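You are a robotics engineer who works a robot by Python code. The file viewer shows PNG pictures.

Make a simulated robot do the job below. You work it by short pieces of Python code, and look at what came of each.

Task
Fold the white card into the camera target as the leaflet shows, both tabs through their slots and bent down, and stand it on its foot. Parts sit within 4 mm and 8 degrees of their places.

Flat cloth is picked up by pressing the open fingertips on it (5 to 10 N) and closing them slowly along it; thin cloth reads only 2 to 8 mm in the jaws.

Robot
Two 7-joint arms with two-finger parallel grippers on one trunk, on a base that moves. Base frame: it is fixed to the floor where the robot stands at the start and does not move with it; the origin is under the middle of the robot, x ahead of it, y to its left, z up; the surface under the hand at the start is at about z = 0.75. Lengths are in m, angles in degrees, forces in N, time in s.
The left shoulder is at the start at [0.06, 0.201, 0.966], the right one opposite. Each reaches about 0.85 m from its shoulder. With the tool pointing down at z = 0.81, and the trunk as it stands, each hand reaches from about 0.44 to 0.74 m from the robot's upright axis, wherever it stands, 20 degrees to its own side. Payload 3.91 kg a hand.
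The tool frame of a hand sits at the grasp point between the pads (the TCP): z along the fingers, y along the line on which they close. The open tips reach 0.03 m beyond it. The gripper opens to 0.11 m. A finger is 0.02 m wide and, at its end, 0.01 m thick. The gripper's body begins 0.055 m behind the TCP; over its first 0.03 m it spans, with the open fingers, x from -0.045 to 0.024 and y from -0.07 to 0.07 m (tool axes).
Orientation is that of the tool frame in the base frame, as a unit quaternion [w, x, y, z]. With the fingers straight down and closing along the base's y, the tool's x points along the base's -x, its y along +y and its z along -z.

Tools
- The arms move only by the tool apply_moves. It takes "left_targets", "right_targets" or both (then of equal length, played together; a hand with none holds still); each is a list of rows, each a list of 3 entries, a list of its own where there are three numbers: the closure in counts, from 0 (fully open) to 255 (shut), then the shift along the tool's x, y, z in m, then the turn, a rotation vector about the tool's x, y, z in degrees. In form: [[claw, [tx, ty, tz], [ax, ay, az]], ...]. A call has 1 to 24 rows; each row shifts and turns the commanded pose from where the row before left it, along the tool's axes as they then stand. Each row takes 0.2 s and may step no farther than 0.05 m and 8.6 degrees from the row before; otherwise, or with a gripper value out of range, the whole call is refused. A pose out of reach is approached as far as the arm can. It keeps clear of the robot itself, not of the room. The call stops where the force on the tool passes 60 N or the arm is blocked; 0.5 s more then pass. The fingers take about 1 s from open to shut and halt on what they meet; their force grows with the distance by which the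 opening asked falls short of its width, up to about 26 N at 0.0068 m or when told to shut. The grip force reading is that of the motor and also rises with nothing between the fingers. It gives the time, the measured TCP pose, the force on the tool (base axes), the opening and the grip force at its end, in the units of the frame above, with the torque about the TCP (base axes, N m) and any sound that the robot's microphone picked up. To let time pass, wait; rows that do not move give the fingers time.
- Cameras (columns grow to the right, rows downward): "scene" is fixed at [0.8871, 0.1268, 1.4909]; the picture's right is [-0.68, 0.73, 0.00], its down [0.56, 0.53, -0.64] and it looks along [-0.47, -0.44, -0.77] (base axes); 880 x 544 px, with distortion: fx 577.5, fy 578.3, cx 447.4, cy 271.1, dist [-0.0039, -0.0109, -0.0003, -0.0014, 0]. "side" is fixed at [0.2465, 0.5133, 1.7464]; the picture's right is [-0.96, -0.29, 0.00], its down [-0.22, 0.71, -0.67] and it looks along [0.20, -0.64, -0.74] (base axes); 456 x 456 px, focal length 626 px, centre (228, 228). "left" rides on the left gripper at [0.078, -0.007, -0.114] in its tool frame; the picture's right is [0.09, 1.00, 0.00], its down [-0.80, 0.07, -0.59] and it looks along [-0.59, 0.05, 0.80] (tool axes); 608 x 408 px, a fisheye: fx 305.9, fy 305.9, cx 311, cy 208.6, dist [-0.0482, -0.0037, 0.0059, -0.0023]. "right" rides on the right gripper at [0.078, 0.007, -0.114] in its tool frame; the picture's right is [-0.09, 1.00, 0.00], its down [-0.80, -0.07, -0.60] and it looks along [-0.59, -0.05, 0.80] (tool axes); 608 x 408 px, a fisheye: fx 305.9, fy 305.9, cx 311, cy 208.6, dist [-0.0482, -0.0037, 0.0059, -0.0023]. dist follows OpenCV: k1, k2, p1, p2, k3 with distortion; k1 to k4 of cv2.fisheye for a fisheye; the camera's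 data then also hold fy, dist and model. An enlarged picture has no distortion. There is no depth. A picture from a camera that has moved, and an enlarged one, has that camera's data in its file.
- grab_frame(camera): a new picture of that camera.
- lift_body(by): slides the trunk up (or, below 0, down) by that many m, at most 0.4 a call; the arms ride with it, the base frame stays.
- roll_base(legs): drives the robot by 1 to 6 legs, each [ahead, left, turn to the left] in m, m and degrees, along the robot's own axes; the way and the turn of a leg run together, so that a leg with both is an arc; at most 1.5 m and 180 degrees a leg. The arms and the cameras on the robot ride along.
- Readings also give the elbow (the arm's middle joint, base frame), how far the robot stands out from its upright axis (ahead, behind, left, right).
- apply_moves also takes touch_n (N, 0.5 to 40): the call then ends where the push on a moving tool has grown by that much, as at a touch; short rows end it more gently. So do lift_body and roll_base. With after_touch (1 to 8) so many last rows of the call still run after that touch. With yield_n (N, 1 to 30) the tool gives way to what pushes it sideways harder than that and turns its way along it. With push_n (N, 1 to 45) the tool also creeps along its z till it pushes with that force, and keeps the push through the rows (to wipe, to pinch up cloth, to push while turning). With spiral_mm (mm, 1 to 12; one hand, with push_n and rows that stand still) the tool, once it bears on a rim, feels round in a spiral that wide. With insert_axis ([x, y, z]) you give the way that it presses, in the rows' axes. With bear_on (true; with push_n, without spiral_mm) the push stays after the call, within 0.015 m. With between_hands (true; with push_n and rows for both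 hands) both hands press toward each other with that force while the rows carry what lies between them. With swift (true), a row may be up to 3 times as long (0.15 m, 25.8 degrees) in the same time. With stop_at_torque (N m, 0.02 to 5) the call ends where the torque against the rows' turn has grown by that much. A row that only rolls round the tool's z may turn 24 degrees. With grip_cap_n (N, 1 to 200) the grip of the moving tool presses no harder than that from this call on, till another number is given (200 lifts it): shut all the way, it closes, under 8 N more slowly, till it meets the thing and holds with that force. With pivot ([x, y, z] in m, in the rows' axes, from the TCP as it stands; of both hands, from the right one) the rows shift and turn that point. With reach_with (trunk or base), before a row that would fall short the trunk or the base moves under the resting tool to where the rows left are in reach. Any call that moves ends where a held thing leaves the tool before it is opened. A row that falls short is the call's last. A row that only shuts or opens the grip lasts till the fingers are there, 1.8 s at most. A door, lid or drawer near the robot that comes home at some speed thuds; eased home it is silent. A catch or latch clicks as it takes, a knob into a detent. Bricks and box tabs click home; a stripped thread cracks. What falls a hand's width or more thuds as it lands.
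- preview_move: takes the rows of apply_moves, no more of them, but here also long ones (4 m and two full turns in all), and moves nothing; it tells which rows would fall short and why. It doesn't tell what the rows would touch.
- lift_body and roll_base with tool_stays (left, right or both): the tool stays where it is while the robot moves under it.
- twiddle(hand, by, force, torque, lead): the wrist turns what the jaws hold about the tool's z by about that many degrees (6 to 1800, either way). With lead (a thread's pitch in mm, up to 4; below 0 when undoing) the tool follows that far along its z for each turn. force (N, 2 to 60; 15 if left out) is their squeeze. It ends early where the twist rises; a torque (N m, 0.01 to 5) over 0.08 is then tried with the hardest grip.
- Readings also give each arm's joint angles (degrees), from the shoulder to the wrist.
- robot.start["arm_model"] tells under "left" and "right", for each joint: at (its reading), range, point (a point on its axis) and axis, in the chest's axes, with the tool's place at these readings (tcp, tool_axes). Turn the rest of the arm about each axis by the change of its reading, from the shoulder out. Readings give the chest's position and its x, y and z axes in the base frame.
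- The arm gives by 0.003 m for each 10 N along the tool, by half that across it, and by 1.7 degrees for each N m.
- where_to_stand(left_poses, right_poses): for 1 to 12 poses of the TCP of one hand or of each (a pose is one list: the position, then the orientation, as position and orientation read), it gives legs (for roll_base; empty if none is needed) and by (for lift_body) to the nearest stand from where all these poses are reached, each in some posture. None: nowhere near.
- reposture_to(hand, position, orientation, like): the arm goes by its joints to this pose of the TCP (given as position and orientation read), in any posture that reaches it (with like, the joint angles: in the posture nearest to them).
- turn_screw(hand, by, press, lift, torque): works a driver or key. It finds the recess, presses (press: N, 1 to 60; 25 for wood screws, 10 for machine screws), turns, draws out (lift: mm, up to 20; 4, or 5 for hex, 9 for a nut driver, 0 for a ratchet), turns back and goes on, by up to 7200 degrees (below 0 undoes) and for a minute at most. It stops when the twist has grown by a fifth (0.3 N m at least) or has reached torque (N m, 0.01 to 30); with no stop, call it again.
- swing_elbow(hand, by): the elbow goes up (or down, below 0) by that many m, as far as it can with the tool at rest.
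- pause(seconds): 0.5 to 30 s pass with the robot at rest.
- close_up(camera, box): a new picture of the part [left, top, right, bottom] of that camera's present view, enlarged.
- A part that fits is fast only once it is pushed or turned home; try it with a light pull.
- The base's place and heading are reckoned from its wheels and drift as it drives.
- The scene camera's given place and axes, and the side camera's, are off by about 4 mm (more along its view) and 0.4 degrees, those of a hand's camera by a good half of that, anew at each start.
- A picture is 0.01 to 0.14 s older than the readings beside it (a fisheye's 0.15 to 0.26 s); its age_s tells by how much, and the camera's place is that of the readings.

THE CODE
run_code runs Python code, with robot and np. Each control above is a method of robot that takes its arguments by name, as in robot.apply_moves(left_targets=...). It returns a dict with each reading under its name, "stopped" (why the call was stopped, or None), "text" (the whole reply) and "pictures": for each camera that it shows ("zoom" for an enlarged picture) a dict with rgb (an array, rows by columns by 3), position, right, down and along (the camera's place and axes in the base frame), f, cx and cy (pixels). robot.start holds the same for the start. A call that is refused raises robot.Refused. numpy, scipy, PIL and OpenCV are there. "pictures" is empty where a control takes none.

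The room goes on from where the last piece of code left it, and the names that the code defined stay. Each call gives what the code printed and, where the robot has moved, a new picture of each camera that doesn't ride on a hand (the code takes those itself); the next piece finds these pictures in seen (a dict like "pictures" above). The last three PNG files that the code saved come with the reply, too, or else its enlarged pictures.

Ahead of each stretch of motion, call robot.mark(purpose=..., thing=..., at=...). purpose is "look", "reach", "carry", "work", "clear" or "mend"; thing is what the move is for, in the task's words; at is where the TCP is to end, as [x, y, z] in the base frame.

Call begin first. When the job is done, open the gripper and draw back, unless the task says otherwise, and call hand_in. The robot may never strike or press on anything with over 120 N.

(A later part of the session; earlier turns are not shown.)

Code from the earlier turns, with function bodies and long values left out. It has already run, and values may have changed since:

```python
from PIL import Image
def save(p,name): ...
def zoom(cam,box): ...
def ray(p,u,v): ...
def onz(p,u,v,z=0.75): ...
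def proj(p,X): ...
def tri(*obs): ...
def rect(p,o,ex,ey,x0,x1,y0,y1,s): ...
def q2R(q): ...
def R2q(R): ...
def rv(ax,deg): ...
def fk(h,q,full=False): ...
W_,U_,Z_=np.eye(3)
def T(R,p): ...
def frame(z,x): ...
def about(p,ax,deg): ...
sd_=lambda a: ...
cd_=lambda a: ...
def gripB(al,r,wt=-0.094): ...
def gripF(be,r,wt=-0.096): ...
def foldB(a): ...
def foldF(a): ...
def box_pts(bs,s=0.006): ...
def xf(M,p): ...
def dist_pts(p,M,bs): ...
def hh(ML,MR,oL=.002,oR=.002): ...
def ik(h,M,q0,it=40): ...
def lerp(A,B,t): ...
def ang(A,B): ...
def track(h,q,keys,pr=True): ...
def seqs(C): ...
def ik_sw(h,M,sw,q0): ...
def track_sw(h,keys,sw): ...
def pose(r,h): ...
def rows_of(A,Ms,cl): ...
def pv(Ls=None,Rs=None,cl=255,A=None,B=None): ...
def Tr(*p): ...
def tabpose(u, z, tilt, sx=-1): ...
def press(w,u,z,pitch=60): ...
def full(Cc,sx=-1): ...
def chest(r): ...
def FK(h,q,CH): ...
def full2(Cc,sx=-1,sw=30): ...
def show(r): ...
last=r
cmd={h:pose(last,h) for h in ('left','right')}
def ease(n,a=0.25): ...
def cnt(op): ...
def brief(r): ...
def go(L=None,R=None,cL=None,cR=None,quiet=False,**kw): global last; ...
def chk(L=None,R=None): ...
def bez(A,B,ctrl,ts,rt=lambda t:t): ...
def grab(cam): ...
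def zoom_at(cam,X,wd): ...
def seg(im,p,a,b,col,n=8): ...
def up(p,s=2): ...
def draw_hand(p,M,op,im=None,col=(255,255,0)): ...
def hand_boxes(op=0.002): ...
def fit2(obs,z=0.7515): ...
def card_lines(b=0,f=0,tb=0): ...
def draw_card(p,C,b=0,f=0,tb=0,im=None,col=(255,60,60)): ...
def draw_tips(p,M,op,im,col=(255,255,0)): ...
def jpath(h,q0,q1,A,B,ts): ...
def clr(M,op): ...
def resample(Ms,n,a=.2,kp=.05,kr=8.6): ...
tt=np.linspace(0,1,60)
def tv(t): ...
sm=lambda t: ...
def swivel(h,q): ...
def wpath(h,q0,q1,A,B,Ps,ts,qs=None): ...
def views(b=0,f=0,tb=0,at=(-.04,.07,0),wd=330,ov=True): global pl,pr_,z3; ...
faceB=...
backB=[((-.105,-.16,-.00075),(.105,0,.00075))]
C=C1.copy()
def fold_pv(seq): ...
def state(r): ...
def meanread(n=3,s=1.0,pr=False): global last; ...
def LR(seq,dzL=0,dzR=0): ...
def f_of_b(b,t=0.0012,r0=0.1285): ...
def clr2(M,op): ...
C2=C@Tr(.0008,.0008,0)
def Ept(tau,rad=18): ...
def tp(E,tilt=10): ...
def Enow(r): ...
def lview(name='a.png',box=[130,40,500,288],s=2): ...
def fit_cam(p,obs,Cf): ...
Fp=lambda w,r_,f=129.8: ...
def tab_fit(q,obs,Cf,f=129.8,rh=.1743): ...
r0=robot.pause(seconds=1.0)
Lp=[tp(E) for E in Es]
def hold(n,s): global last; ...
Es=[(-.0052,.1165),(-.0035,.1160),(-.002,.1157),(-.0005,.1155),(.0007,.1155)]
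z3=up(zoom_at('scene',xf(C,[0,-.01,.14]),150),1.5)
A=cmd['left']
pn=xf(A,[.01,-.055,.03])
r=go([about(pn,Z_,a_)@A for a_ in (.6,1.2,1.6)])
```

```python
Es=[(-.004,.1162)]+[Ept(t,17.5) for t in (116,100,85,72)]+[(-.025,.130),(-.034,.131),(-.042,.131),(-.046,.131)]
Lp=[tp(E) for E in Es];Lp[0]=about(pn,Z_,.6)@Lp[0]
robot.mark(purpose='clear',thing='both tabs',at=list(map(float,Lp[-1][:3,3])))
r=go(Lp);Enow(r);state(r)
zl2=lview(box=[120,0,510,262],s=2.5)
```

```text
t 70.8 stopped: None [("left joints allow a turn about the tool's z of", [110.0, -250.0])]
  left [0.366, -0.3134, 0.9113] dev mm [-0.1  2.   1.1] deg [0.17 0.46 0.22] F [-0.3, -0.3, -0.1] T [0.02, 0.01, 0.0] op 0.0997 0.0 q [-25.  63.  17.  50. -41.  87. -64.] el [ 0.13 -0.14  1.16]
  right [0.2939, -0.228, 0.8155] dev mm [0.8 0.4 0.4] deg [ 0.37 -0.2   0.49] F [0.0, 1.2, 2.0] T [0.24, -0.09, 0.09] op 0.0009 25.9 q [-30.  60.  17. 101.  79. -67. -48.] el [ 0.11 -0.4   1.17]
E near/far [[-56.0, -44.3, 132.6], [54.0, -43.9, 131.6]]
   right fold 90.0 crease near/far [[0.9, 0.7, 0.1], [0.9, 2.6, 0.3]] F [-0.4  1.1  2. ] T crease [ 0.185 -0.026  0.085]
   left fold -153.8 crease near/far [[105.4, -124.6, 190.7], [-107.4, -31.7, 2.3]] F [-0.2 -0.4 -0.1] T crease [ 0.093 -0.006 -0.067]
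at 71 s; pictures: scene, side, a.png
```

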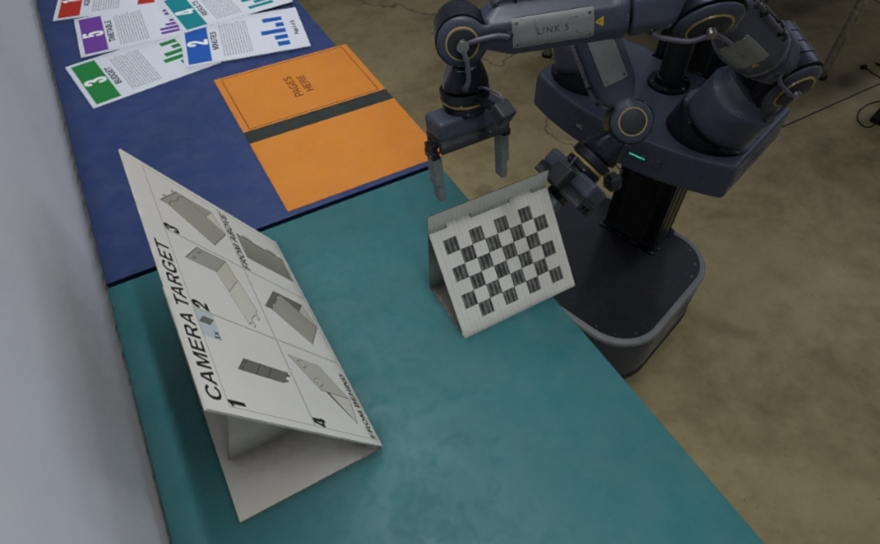

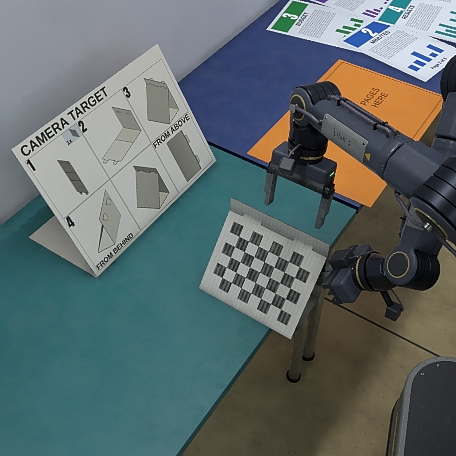

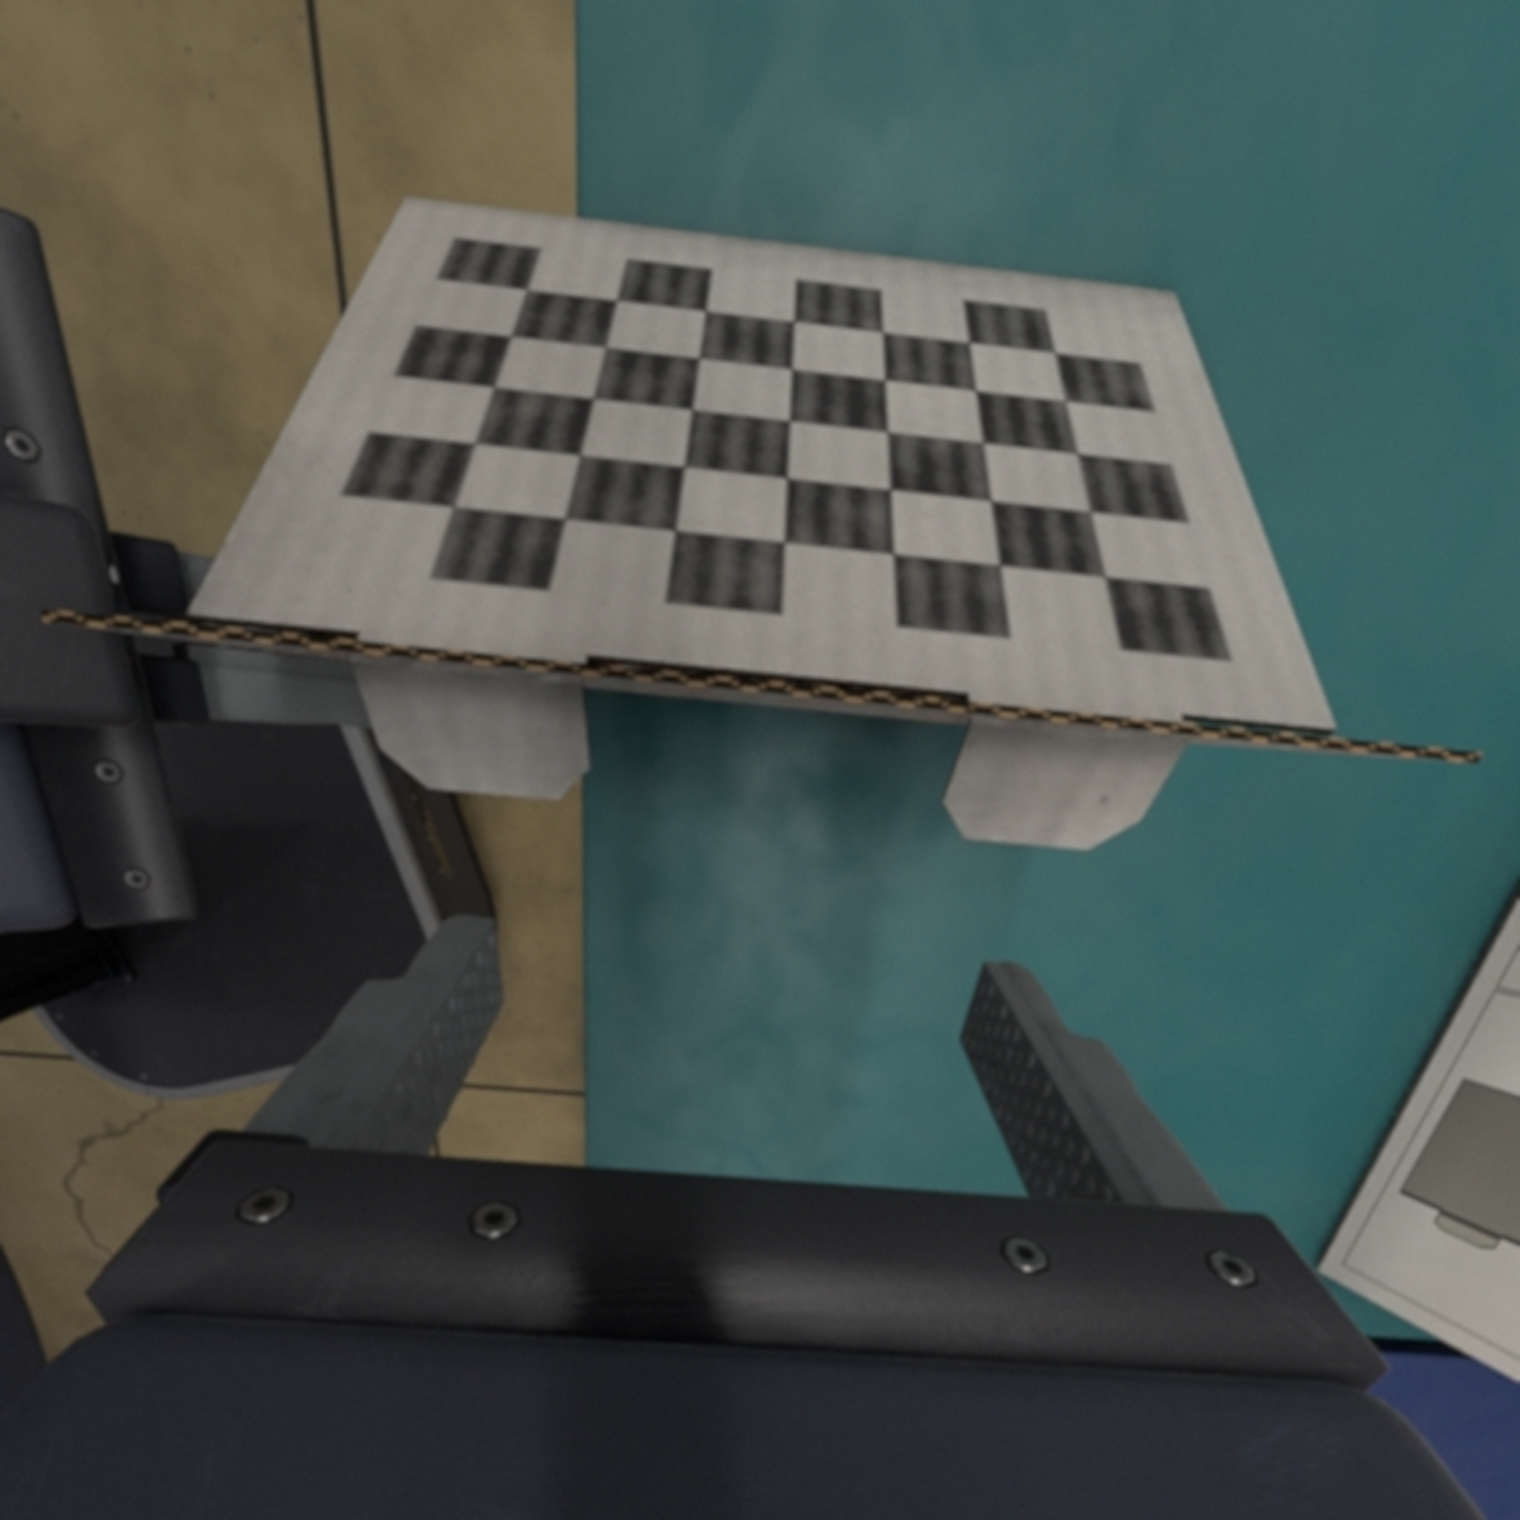

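```python
q=fit_cam(zl2,[(43,615,(-.105,0,.16)),(1482,758,(.105,0,.16)),(188,613,Fp(-105,167)),(1336,729,Fp(105,167)),(588,655,Fp(-35,167)),(969,693,Fp(35,167)),(358,631,Fp(-75,167)),(1183,714,Fp(75,167)),(405,198,Fp(-105,-.5)),(1176,292,Fp(105,-.5))],C2)
tab_fit(q,[(429,789,-68,198),(560,800,-42,198),(381,750,-75,190),(589,769,-35,190)],C2)
tab_fit(q,[(965,838,42,198),(1088,850,68,198),(943,802,35,190),(1142,820,75,190)],C2)
```

```text
cam corr [-0.2 -1.4 -1.6] [-0.18  0.23 -0.14] res [ 1.4  0.8 -3.   0.2 -3.1  0.5  3.5  0.2 -1.7 -1.3  1.8 -0.8  1.1 -0.   0.4 -0.5  0.5 -0.2 -0.3  1.1]
tab angle [80.9] res [-2.4 -0.9 -2.8  0.1 -2.9 -2.1 -0.5 -1.4]
tab angle [81.] res [ 1.9 -0.2  2.  -0.9  2.6 -0.8  1.5 -0.3]
at 71 s; pictures: none, as the robot has not moved
```

```python
cmd['left']=lerp(cmd['left'],pose(last,'left'),.2)
Es=[(-.042,.131),(-.033,.131),(-.024,.1305),(-.018,.127)]+[Ept(t,17.5) for t in (88,102,115,126,133,137)]
Lp=[about(pn,Z_,.5*(i+1)/len(Es))@tp(E) for i,E in enumerate(Es)]
robot.mark(purpose='work',thing='both tabs: bend down and hold',at=list(map(float,Lp[-1][:3,3])))
r=go(Lp);Enow(r)
hold(4,6.0)
```

```text
t 72.9 stopped: None [("left joints allow a turn about the tool's z of", [110.0, -260.0])]
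  left [0.3778, -0.2736, 0.8959] dev mm [-1.7  0.5  0.4] deg [0.04 0.18 0.27] F [0.1, -1.1, -0.3] T [-0.01, -0.01, -0.03] op 0.0997 0.1 q [-20.  61.  16.  54. -42.  83. -66.] el [ 0.13 -0.11  1.16]
  right [0.294, -0.228, 0.8156] dev mm [0.9 0.4 0.5] deg [ 0.35 -0.3   0.49] F [0.8, 1.1, 1.9] T [0.2, -0.15, 0.1] op 0.0009 26.5 q [-30.  60.  17. 101.  79. -67. -48.] el [ 0.11 -0.4   1.17]
E near/far [[-56.9, -3.4, 116.9], [53.1, -1.9, 116.5]]
78.9 L [ 0.07 -0.85  0.03] R [0.16, 0.75, 2.27] None
84.9 L [-0.01 -0.79  0.08] R [0.26, 0.81, 1.93] None
90.9 L [-0.07 -0.9  -0.07] R [0.24, 0.97, 1.76] None
96.9 L [ 0.04 -0.8   0.17] R [0.41, 0.95, 1.62] None
at 97 s; pictures: scene, side
```

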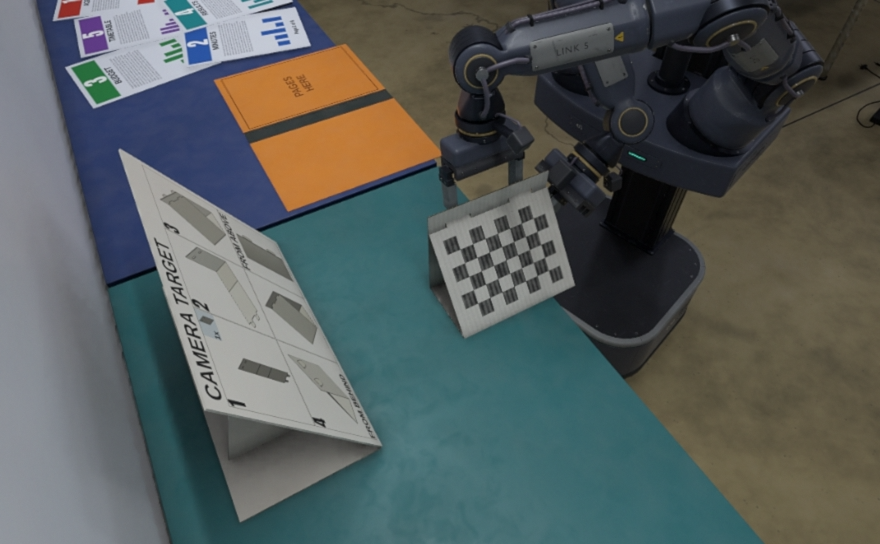

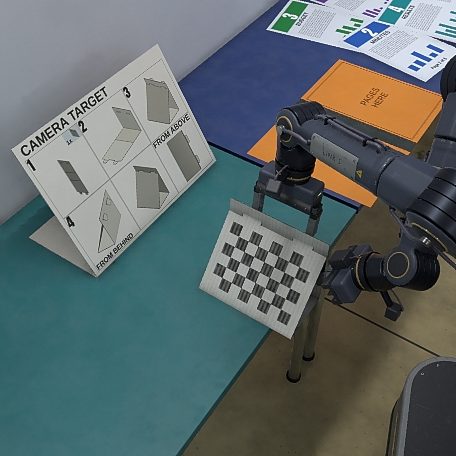

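```python
Lp=[about(pn,Z_,a_)@tp(E) for E,a_ in [((-.001,.1160),.9),((.001,.1160),1.4),((.0022,.1160),1.8)]]
r=go(Lp+[Lp[-1]]*3);Enow(r);print(r.get('left_mean force'))
Es=[(-.004,.1162)]+[Ept(t,17.5) for t in (116,100,85)]+[(-.021,.126),(-.030,.130),(-.040,.133),(-.046,.135)]
Lp=[tp(E) for E in Es];Lp[0]=about(pn,Z_,.6)@Lp[0]
robot.mark(purpose='clear',thing='both tabs',at=list(map(float,Lp[-1][:3,3])))
r=go(Lp);Enow(r)
zl2=lview(box=[120,0,510,262],s=2.5)
```

```text
t 98.2 stopped: None [('left_mean force', [-1.61, -4.01, -0.15]), ('right_mean force', [2.5, 3.02, 2.87]), ("left joints allow a turn about the tool's z of", [110.0, -260.0])]
  left [0.3804, -0.2693, 0.8961] dev mm [-1.3 -1.3  0.9] deg [-0.06  0.19 -0.04] F [-1.1, -4.1, 0.2] T [-0.13, 0.06, -0.11] op 0.0997 0.2 q [-20.  60.  16.  54. -41.  83. -66.] el [ 0.13 -0.11  1.16]
  right [0.294, -0.2259, 0.8149] dev mm [ 0.9  2.5 -0.2] deg [ 0.08 -0.47  1.02] F [1.9, 3.2, 2.5] T [0.0, -0.17, 0.35] op 0.0009 26.8 q [-30.  60.  17. 101.  79. -67. -49.] el [ 0.11 -0.4   1.17]
E near/far [[-56.0, 0.5, 117.0], [53.9, 3.9, 116.7]]
[-1.61, -4.01, -0.15]
t 100.3 stopped: None [("left joints allow a turn about the tool's z of", [110.0, -250.0])]
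  left [0.3666, -0.3153, 0.9162] dev mm [0.5 0.1 2. ] deg [-0.06  0.03 -0.14] F [0.7, -0.1, 0.9] T [0.0, 0.01, 0.02] op 0.0997 0.0 q [-24.  62.  19.  50. -42.  88. -64.] el [ 0.12 -0.13  1.15]
  right [0.2942, -0.2281, 0.8143] dev mm [ 1.1  0.3 -0.8] deg [ 0.21 -0.17  0.29] F [-1.3, 0.3, 2.0] T [0.11, -0.09, 0.07] op 0.0009 25.4 q [-30.  60.  17. 101.  79. -67. -49.] el [ 0.11 -0.4   1.17]
E near/far [[-54.5, -45.6, 137.0], [55.5, -45.9, 137.0]]
at 100 s; pictures: scene, side, a.png
```

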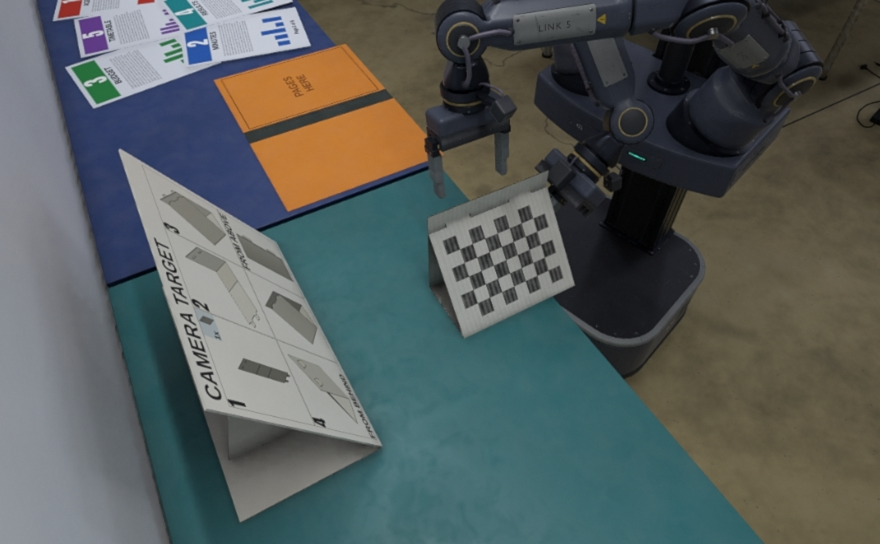

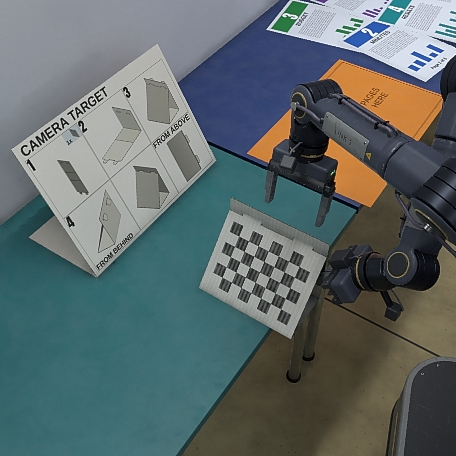

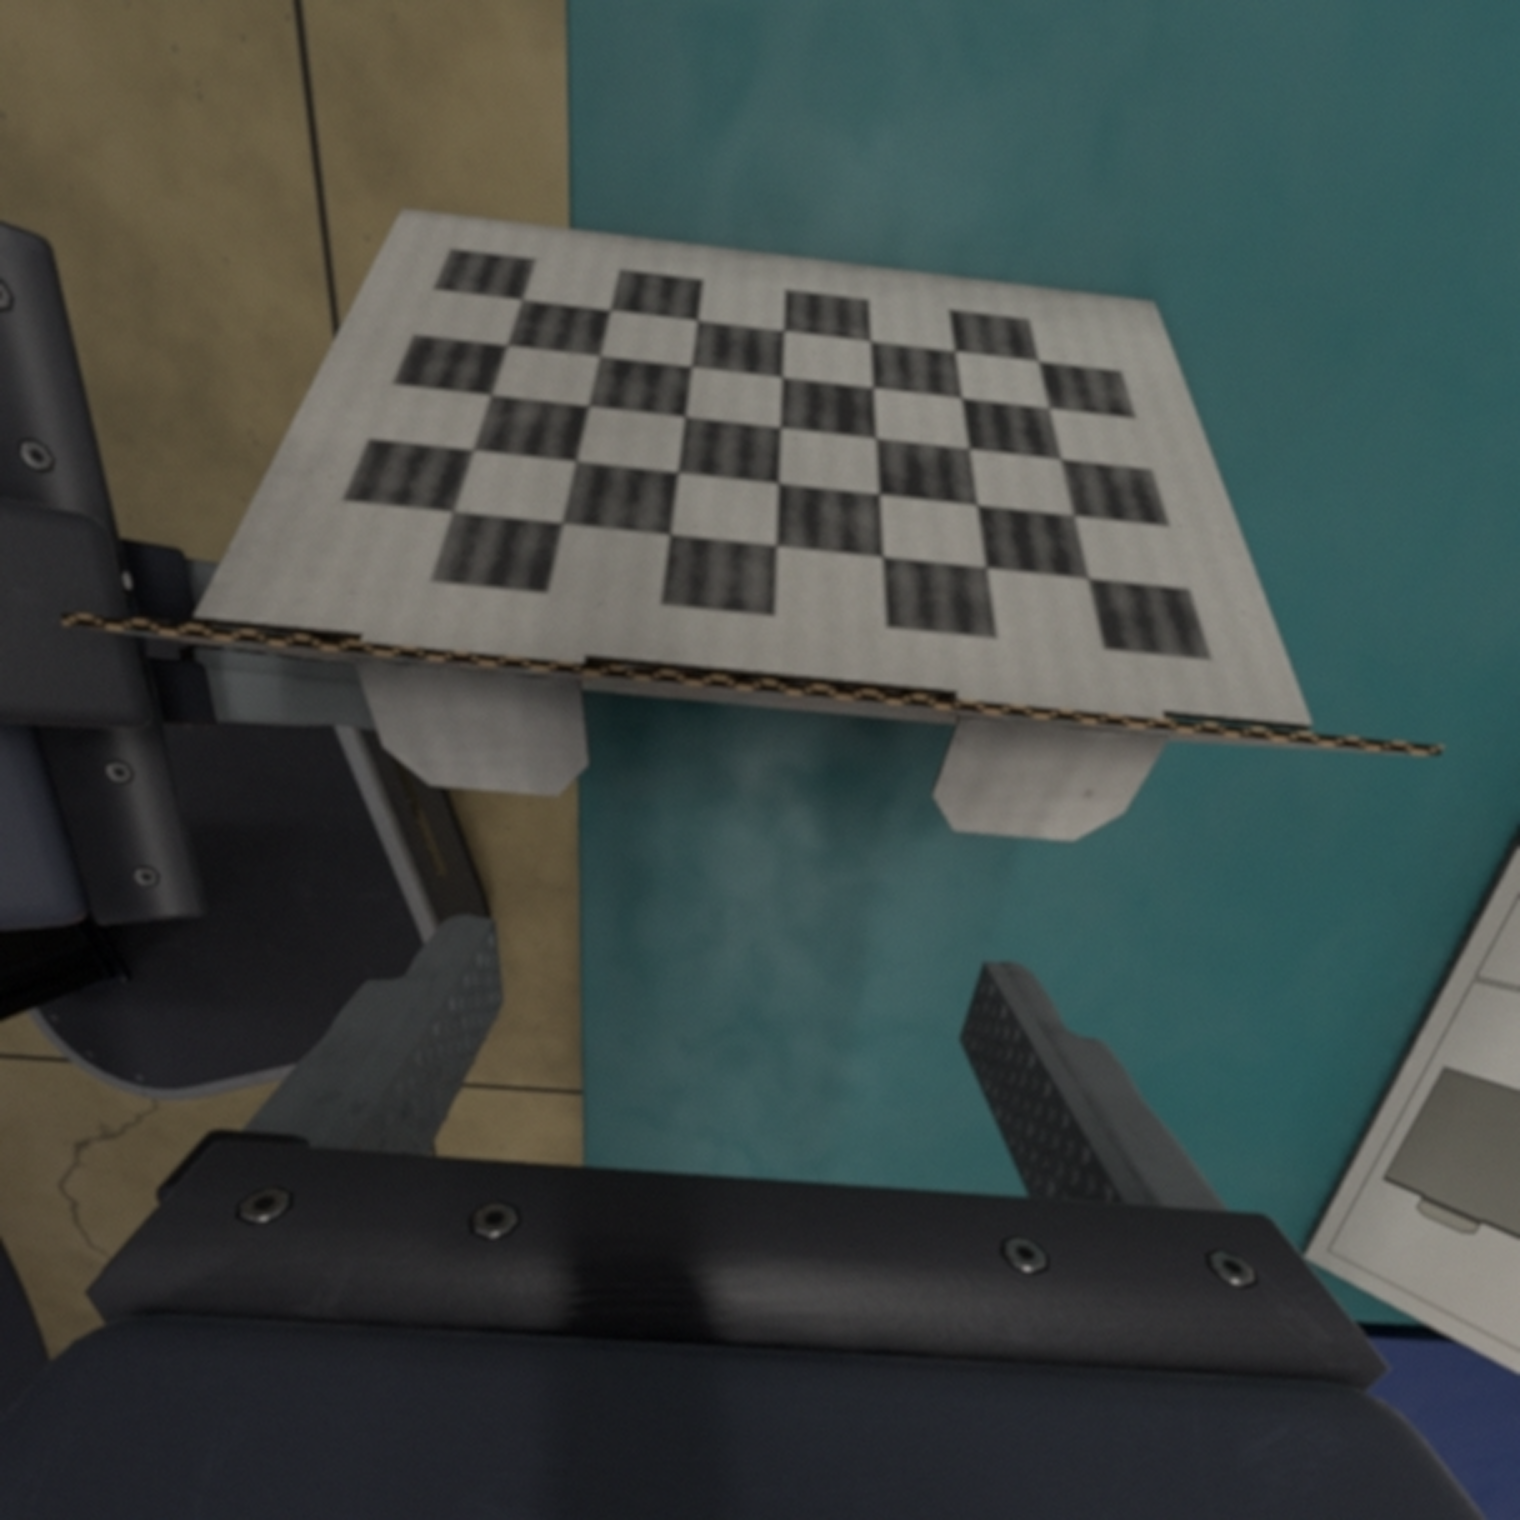

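```python
q=fit_cam(zl2,[(62,619,(-.105,0,.16)),(1444,750,(.105,0,.16)),(195,616,Fp(-105,167)),(1312,724,Fp(105,167)),(584,655,Fp(-35,167)),(956,690,Fp(35,167)),(361,633,Fp(-75,167)),(1163,710,Fp(75,167)),(401,210,Fp(-105,-.5)),(1155,301,Fp(105,-.5))],C2)
tab_fit(q,[(430,786,-68,198),(558,796,-42,198),(383,748,-75,190),(587,765,-35,190)],C2)
tab_fit(q,[(953,831,42,198),(1074,842,68,198),(932,796,35,190),(1126,813,75,190)],C2)
print(proj(grab('left'),xf(C2,[[-.055,-.01,.128],[.055,-.01,.128]])))
a=zoom('left',[160,80,270,154]);b=zoom('left',[365,100,475,174])
Image.fromarray(np.hstack([a['rgb'],b['rgb']])).save('a.png')
save(up(zoom('right',[200,30,560,272]),1.5),'b.png')
```

```text
cam corr [-0.1 -1.6 -1.4] [ 0.04  0.33 -0.11] res [-0.7  0.3 -1.3  0.1 -1.7  0.9  1.  -0.1  0.2 -0.7  1.  -0.1  2.1  0.1 -0.6 -0.5  0.6 -0.4 -0.   0.4]
tab angle [81.4] res [-1.  -0.6 -1.5  0.5 -1.2 -1.5 -0.1 -0.3]
tab angle [81.2] res [ 2.   0.2  0.4 -0.4  1.9 -0.4 -0.5 -0.4]
[[217.9912  78.3623]
 [419.9406  96.2138]]
at 100 s; pictures: a.png, b.png
```

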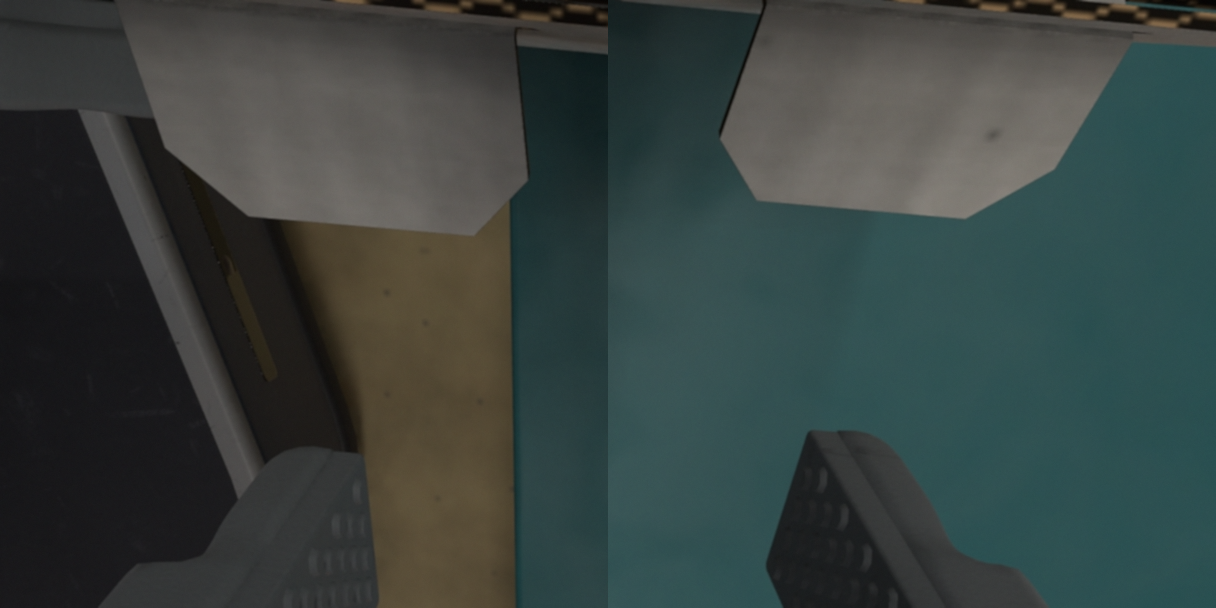

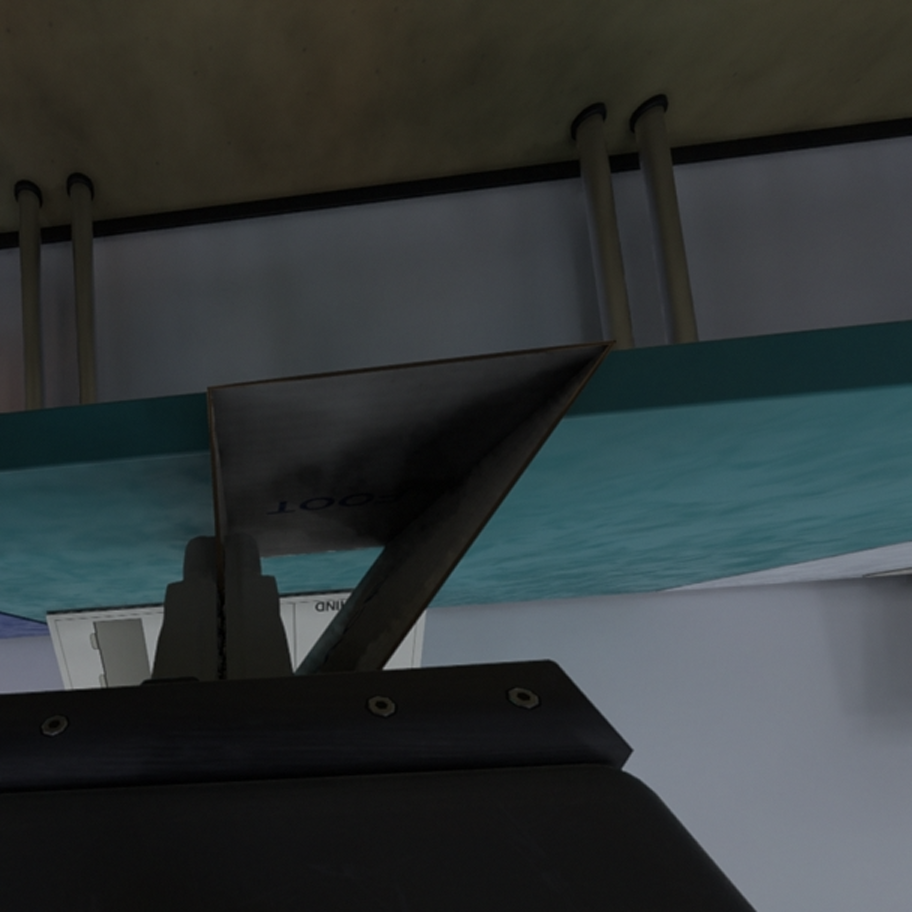

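```python
A=cmd['left'];B=C2@T(rv(Z_,25)@frame([0.15,0,-1],U_),[-.10,.27,.24])
Ld=bez(A,B,[xf(C2,[.01,-.075,.28]),xf(C2,[.01,.04,.28])],tt,sm)
Lp=resample(Ld,14,.25)+[B]*5
AR=cmd['right']
ts=ease(11,.3)
Rp=[AR]*8+[Tr(*(0.08*sm(t)*C2[:3,0]+[0,0,.006*np.sin(np.pi*t)**.7*(t<.999)+.0002*t]))@AR for t in np.clip(ts,0,1)]
for M,N in zip(Lp,Rp): print(np.round(xf(np.linalg.inv(C2),M[:3,3]),3),clr2(M,.1),round(1000*hh(M,N,.1)),np.round(xf(np.linalg.inv(C2),N[:3,3]),4))
chk(Lp,Rp)
if pv(Lp,Rp,200,cmd['left'],cmd['right']).startswith('every') and min(min(clr2(M,.1)) for M in Lp)>15:
    robot.mark(purpose='clear',thing='both tabs',at=list(map(float,B[:3,3])))
    r=go(Lp[:14],cL=0)
    if not r['stopped']:
        robot.mark(purpose='carry',thing='camera target',at=list(map(float,Rp[-1][:3,3])))
        r=go(R=Rp[8:])
```

```text
[ 0.001 -0.062  0.173] [143, 30, 45, 151, 60] 60 [-0.0961 -0.0005  0.0637]
[ 0.003 -0.061  0.194] [164, 31, 45, 171, 67] 67 [-0.0961 -0.0005  0.0637]
[ 0.004 -0.053  0.222] [191, 46, 49, 196, 81] 81 [-0.0961 -0.0005  0.0637]
[ 0.003 -0.03   0.245] [213, 61, 58, 214, 93] 93 [-0.0961 -0.0005  0.0637]
[-0.002 -0.001  0.257] [223, 69, 64, 222, 98] 98 [-0.0961 -0.0005  0.0637]
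[-0.009  0.031  0.263] [228, 78, 67, 226, 97] 97 [-0.0961 -0.0005  0.0637]
[-0.019  0.066  0.264] [229, 94, 79, 226, 97] 97 [-0.0961 -0.0005  0.0637]
[-0.03   0.101  0.263] [227, 116, 99, 224, 100] 100 [-0.0961 -0.0005  0.0637]
[-0.043  0.138  0.259] [225, 140, 125, 221, 108] 107 [-0.0959 -0.0005  0.0649]
[-0.058  0.175  0.255] [222, 164, 155, 219, 122] 120 [-0.094  -0.0005  0.0663]
[-0.073  0.212  0.25 ] [220, 189, 188, 222, 142] 137 [-0.0878 -0.0005  0.0679]
[-0.087  0.242  0.245] [218, 210, 216, 230, 163] 157 [-0.0768 -0.0005  0.0691]
[-0.096  0.261  0.242] [218, 224, 236, 238, 179] 173 [-0.0632 -0.0005  0.0697]
[-0.1   0.27  0.24] [218, 230, 245, 242, 186] 179 [-0.0489 -0.0005  0.0697]
[-0.1   0.27  0.24] [218, 230, 245, 242, 186] 176 [-0.0354 -0.0005  0.0692]
[-0.1   0.27  0.24] [218, 230, 245, 242, 186] 175 [-0.0244 -0.0005  0.068 ]
[-0.1   0.27  0.24] [218, 230, 245, 242, 186] 174 [-0.0182 -0.0005  0.0665]
[-0.1   0.27  0.24] [218, 230, 245, 242, 186] 174 [-0.0163 -0.0005  0.065 ]
[-0.1   0.27  0.24] [218, 230, 245, 242, 186] 175 [-0.0161 -0.0005  0.0639]
left 19 max step 0.0405 4.4
right 19 max step 0.0143 0.0
every row is in reach
t 103.4 stopped: None [("left joints allow a turn about the tool's z of", [100.0, -290.0])]
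  left [0.373, 0.0323, 0.991] dev mm [ 0.8  1.9 -0.4] deg [ 0.36  0.02 -0.08] F [-0.8, 0.0, -0.1] T [0.01, 0.01, -0.03] op 0.1098 0.1 q [ 12.  32.  18.  66. -32.  77. -76.] el [0.03 0.06 1.22]
  right [0.2932, -0.2268, 0.815] dev mm [ 0.1  1.6 -0.1] deg [ 0.12 -0.06  0.23] F [-0.2, 0.3, 1.2] T [0.09, -0.06, 0.03] op 0.0007 26.3 q [-30.  60.  17. 101.  79. -67. -49.] el [ 0.11 -0.4   1.17]
t 105.8 stopped: None [("right joints allow a turn about the tool's z of", [280.0, -110.0])]
  left [0.373, 0.032, 0.9912] dev mm [ 0.8  1.6 -0.2] deg [0.35 0.18 0.  ] F [-0.5, 0.0, -0.2] T [0.03, 0.01, 0.02] op 0.1098 0.1 q [ 12.  32.  18.  66. -32.  77. -76.] el [0.03 0.06 1.22]
  right [0.3695, -0.2518, 0.815] dev mm [ 0.2  1.1 -0.3] deg [ 0.18 -0.06  0.38] F [0.3, -1.0, 1.1] T [0.21, -0.07, 0.0] op 0.0007 26.4 q [-24.  62.  15.  91.  78. -60. -59.] el [ 0.12 -0.42  1.16]
at 106 s; pictures: scene, side
```

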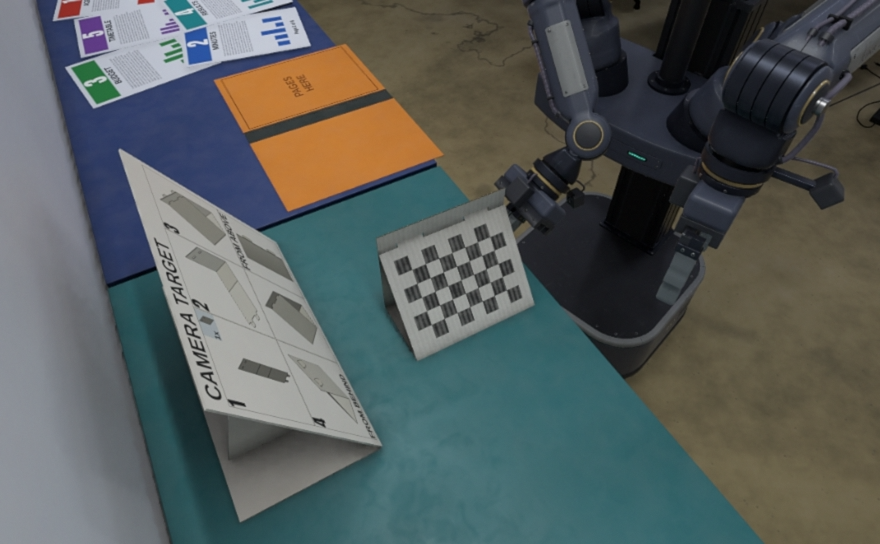

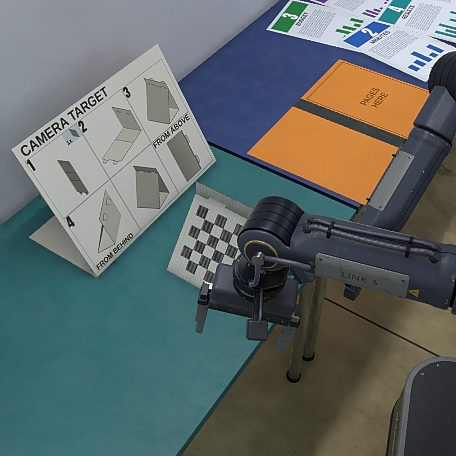

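```python
C3=C2@Tr(.08,0,0)
AR=cmd['right'];BR=Tr(*(C3[:3,:3]@[-.125,-.012,.075]))@AR
Rp=bez(AR,BR,[AR[:3,3]+C3[:3,:3]@[-.06,0,.01]],ease(10,.3))
opsR=[.014]*5+[.03,.06,.11,.11,.11]
print([[round(1000*dist_pts(xf(M,box_pts(hand_boxes(o_),.004)),C3@F_,bx)) for F_,bx in ((foldF(129.8),faceB),(foldB(90),backB))] for M,o_ in zip([AR]+Rp,[.014]+opsR)])
chk(None,Rp)
robot.mark(purpose='clear',thing='camera target',at=list(map(float,BR[:3,3])))
r=go(R=[AR]+Rp,cR=[cnt(.014)]+[cnt(o_) for o_ in opsR])
z4=up(zoom_at('scene',xf(C3,[0,.04,.07]),290),1.8)
Image.fromarray(draw_card(z4,C3,90,129.8,81)).save('a.png')
zr=up(zoom('right',[190,30,520,252]),2.3);save(zr,'b.png')
Image.fromarray(draw_card(zr,C3,90,129.8,81)).save('c.png')
```

```text
[[9, 6], [11, 6], [14, 5], [19, 5], [28, 8], [34, 23], [42, 41], [56, 60], [75, 85], [86, 93], [91, 96]]
right 10 max step 0.0211 0.0
every row is in reach
t 109.4 stopped: None [("right joints allow a turn about the tool's z of", [220.0, -110.0])]
  left [0.3731, 0.0321, 0.9909] dev mm [ 0.9  1.7 -0.5] deg [0.35 0.18 0.  ] F [0.7, 0.1, -0.3] T [-0.01, 0.0, 0.0] op 0.1098 0.0 q [ 12.  32.  18.  66. -32.  77. -76.] el [0.03 0.06 1.22]
  right [0.246, -0.2257, 0.8867] dev mm [-0.6  0.3 -3.6] deg [ 0.12 -0.06  0.23] F [1.2, 0.0, 0.4] T [0.0, -0.02, 0.01] op 0.1094 0.1 q [-34.  49.  22. 107.  90. -72. -53.] el [ 0.06 -0.42  1.22]
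at 109 s; pictures: scene, side, a.png, b.png, c.png
```

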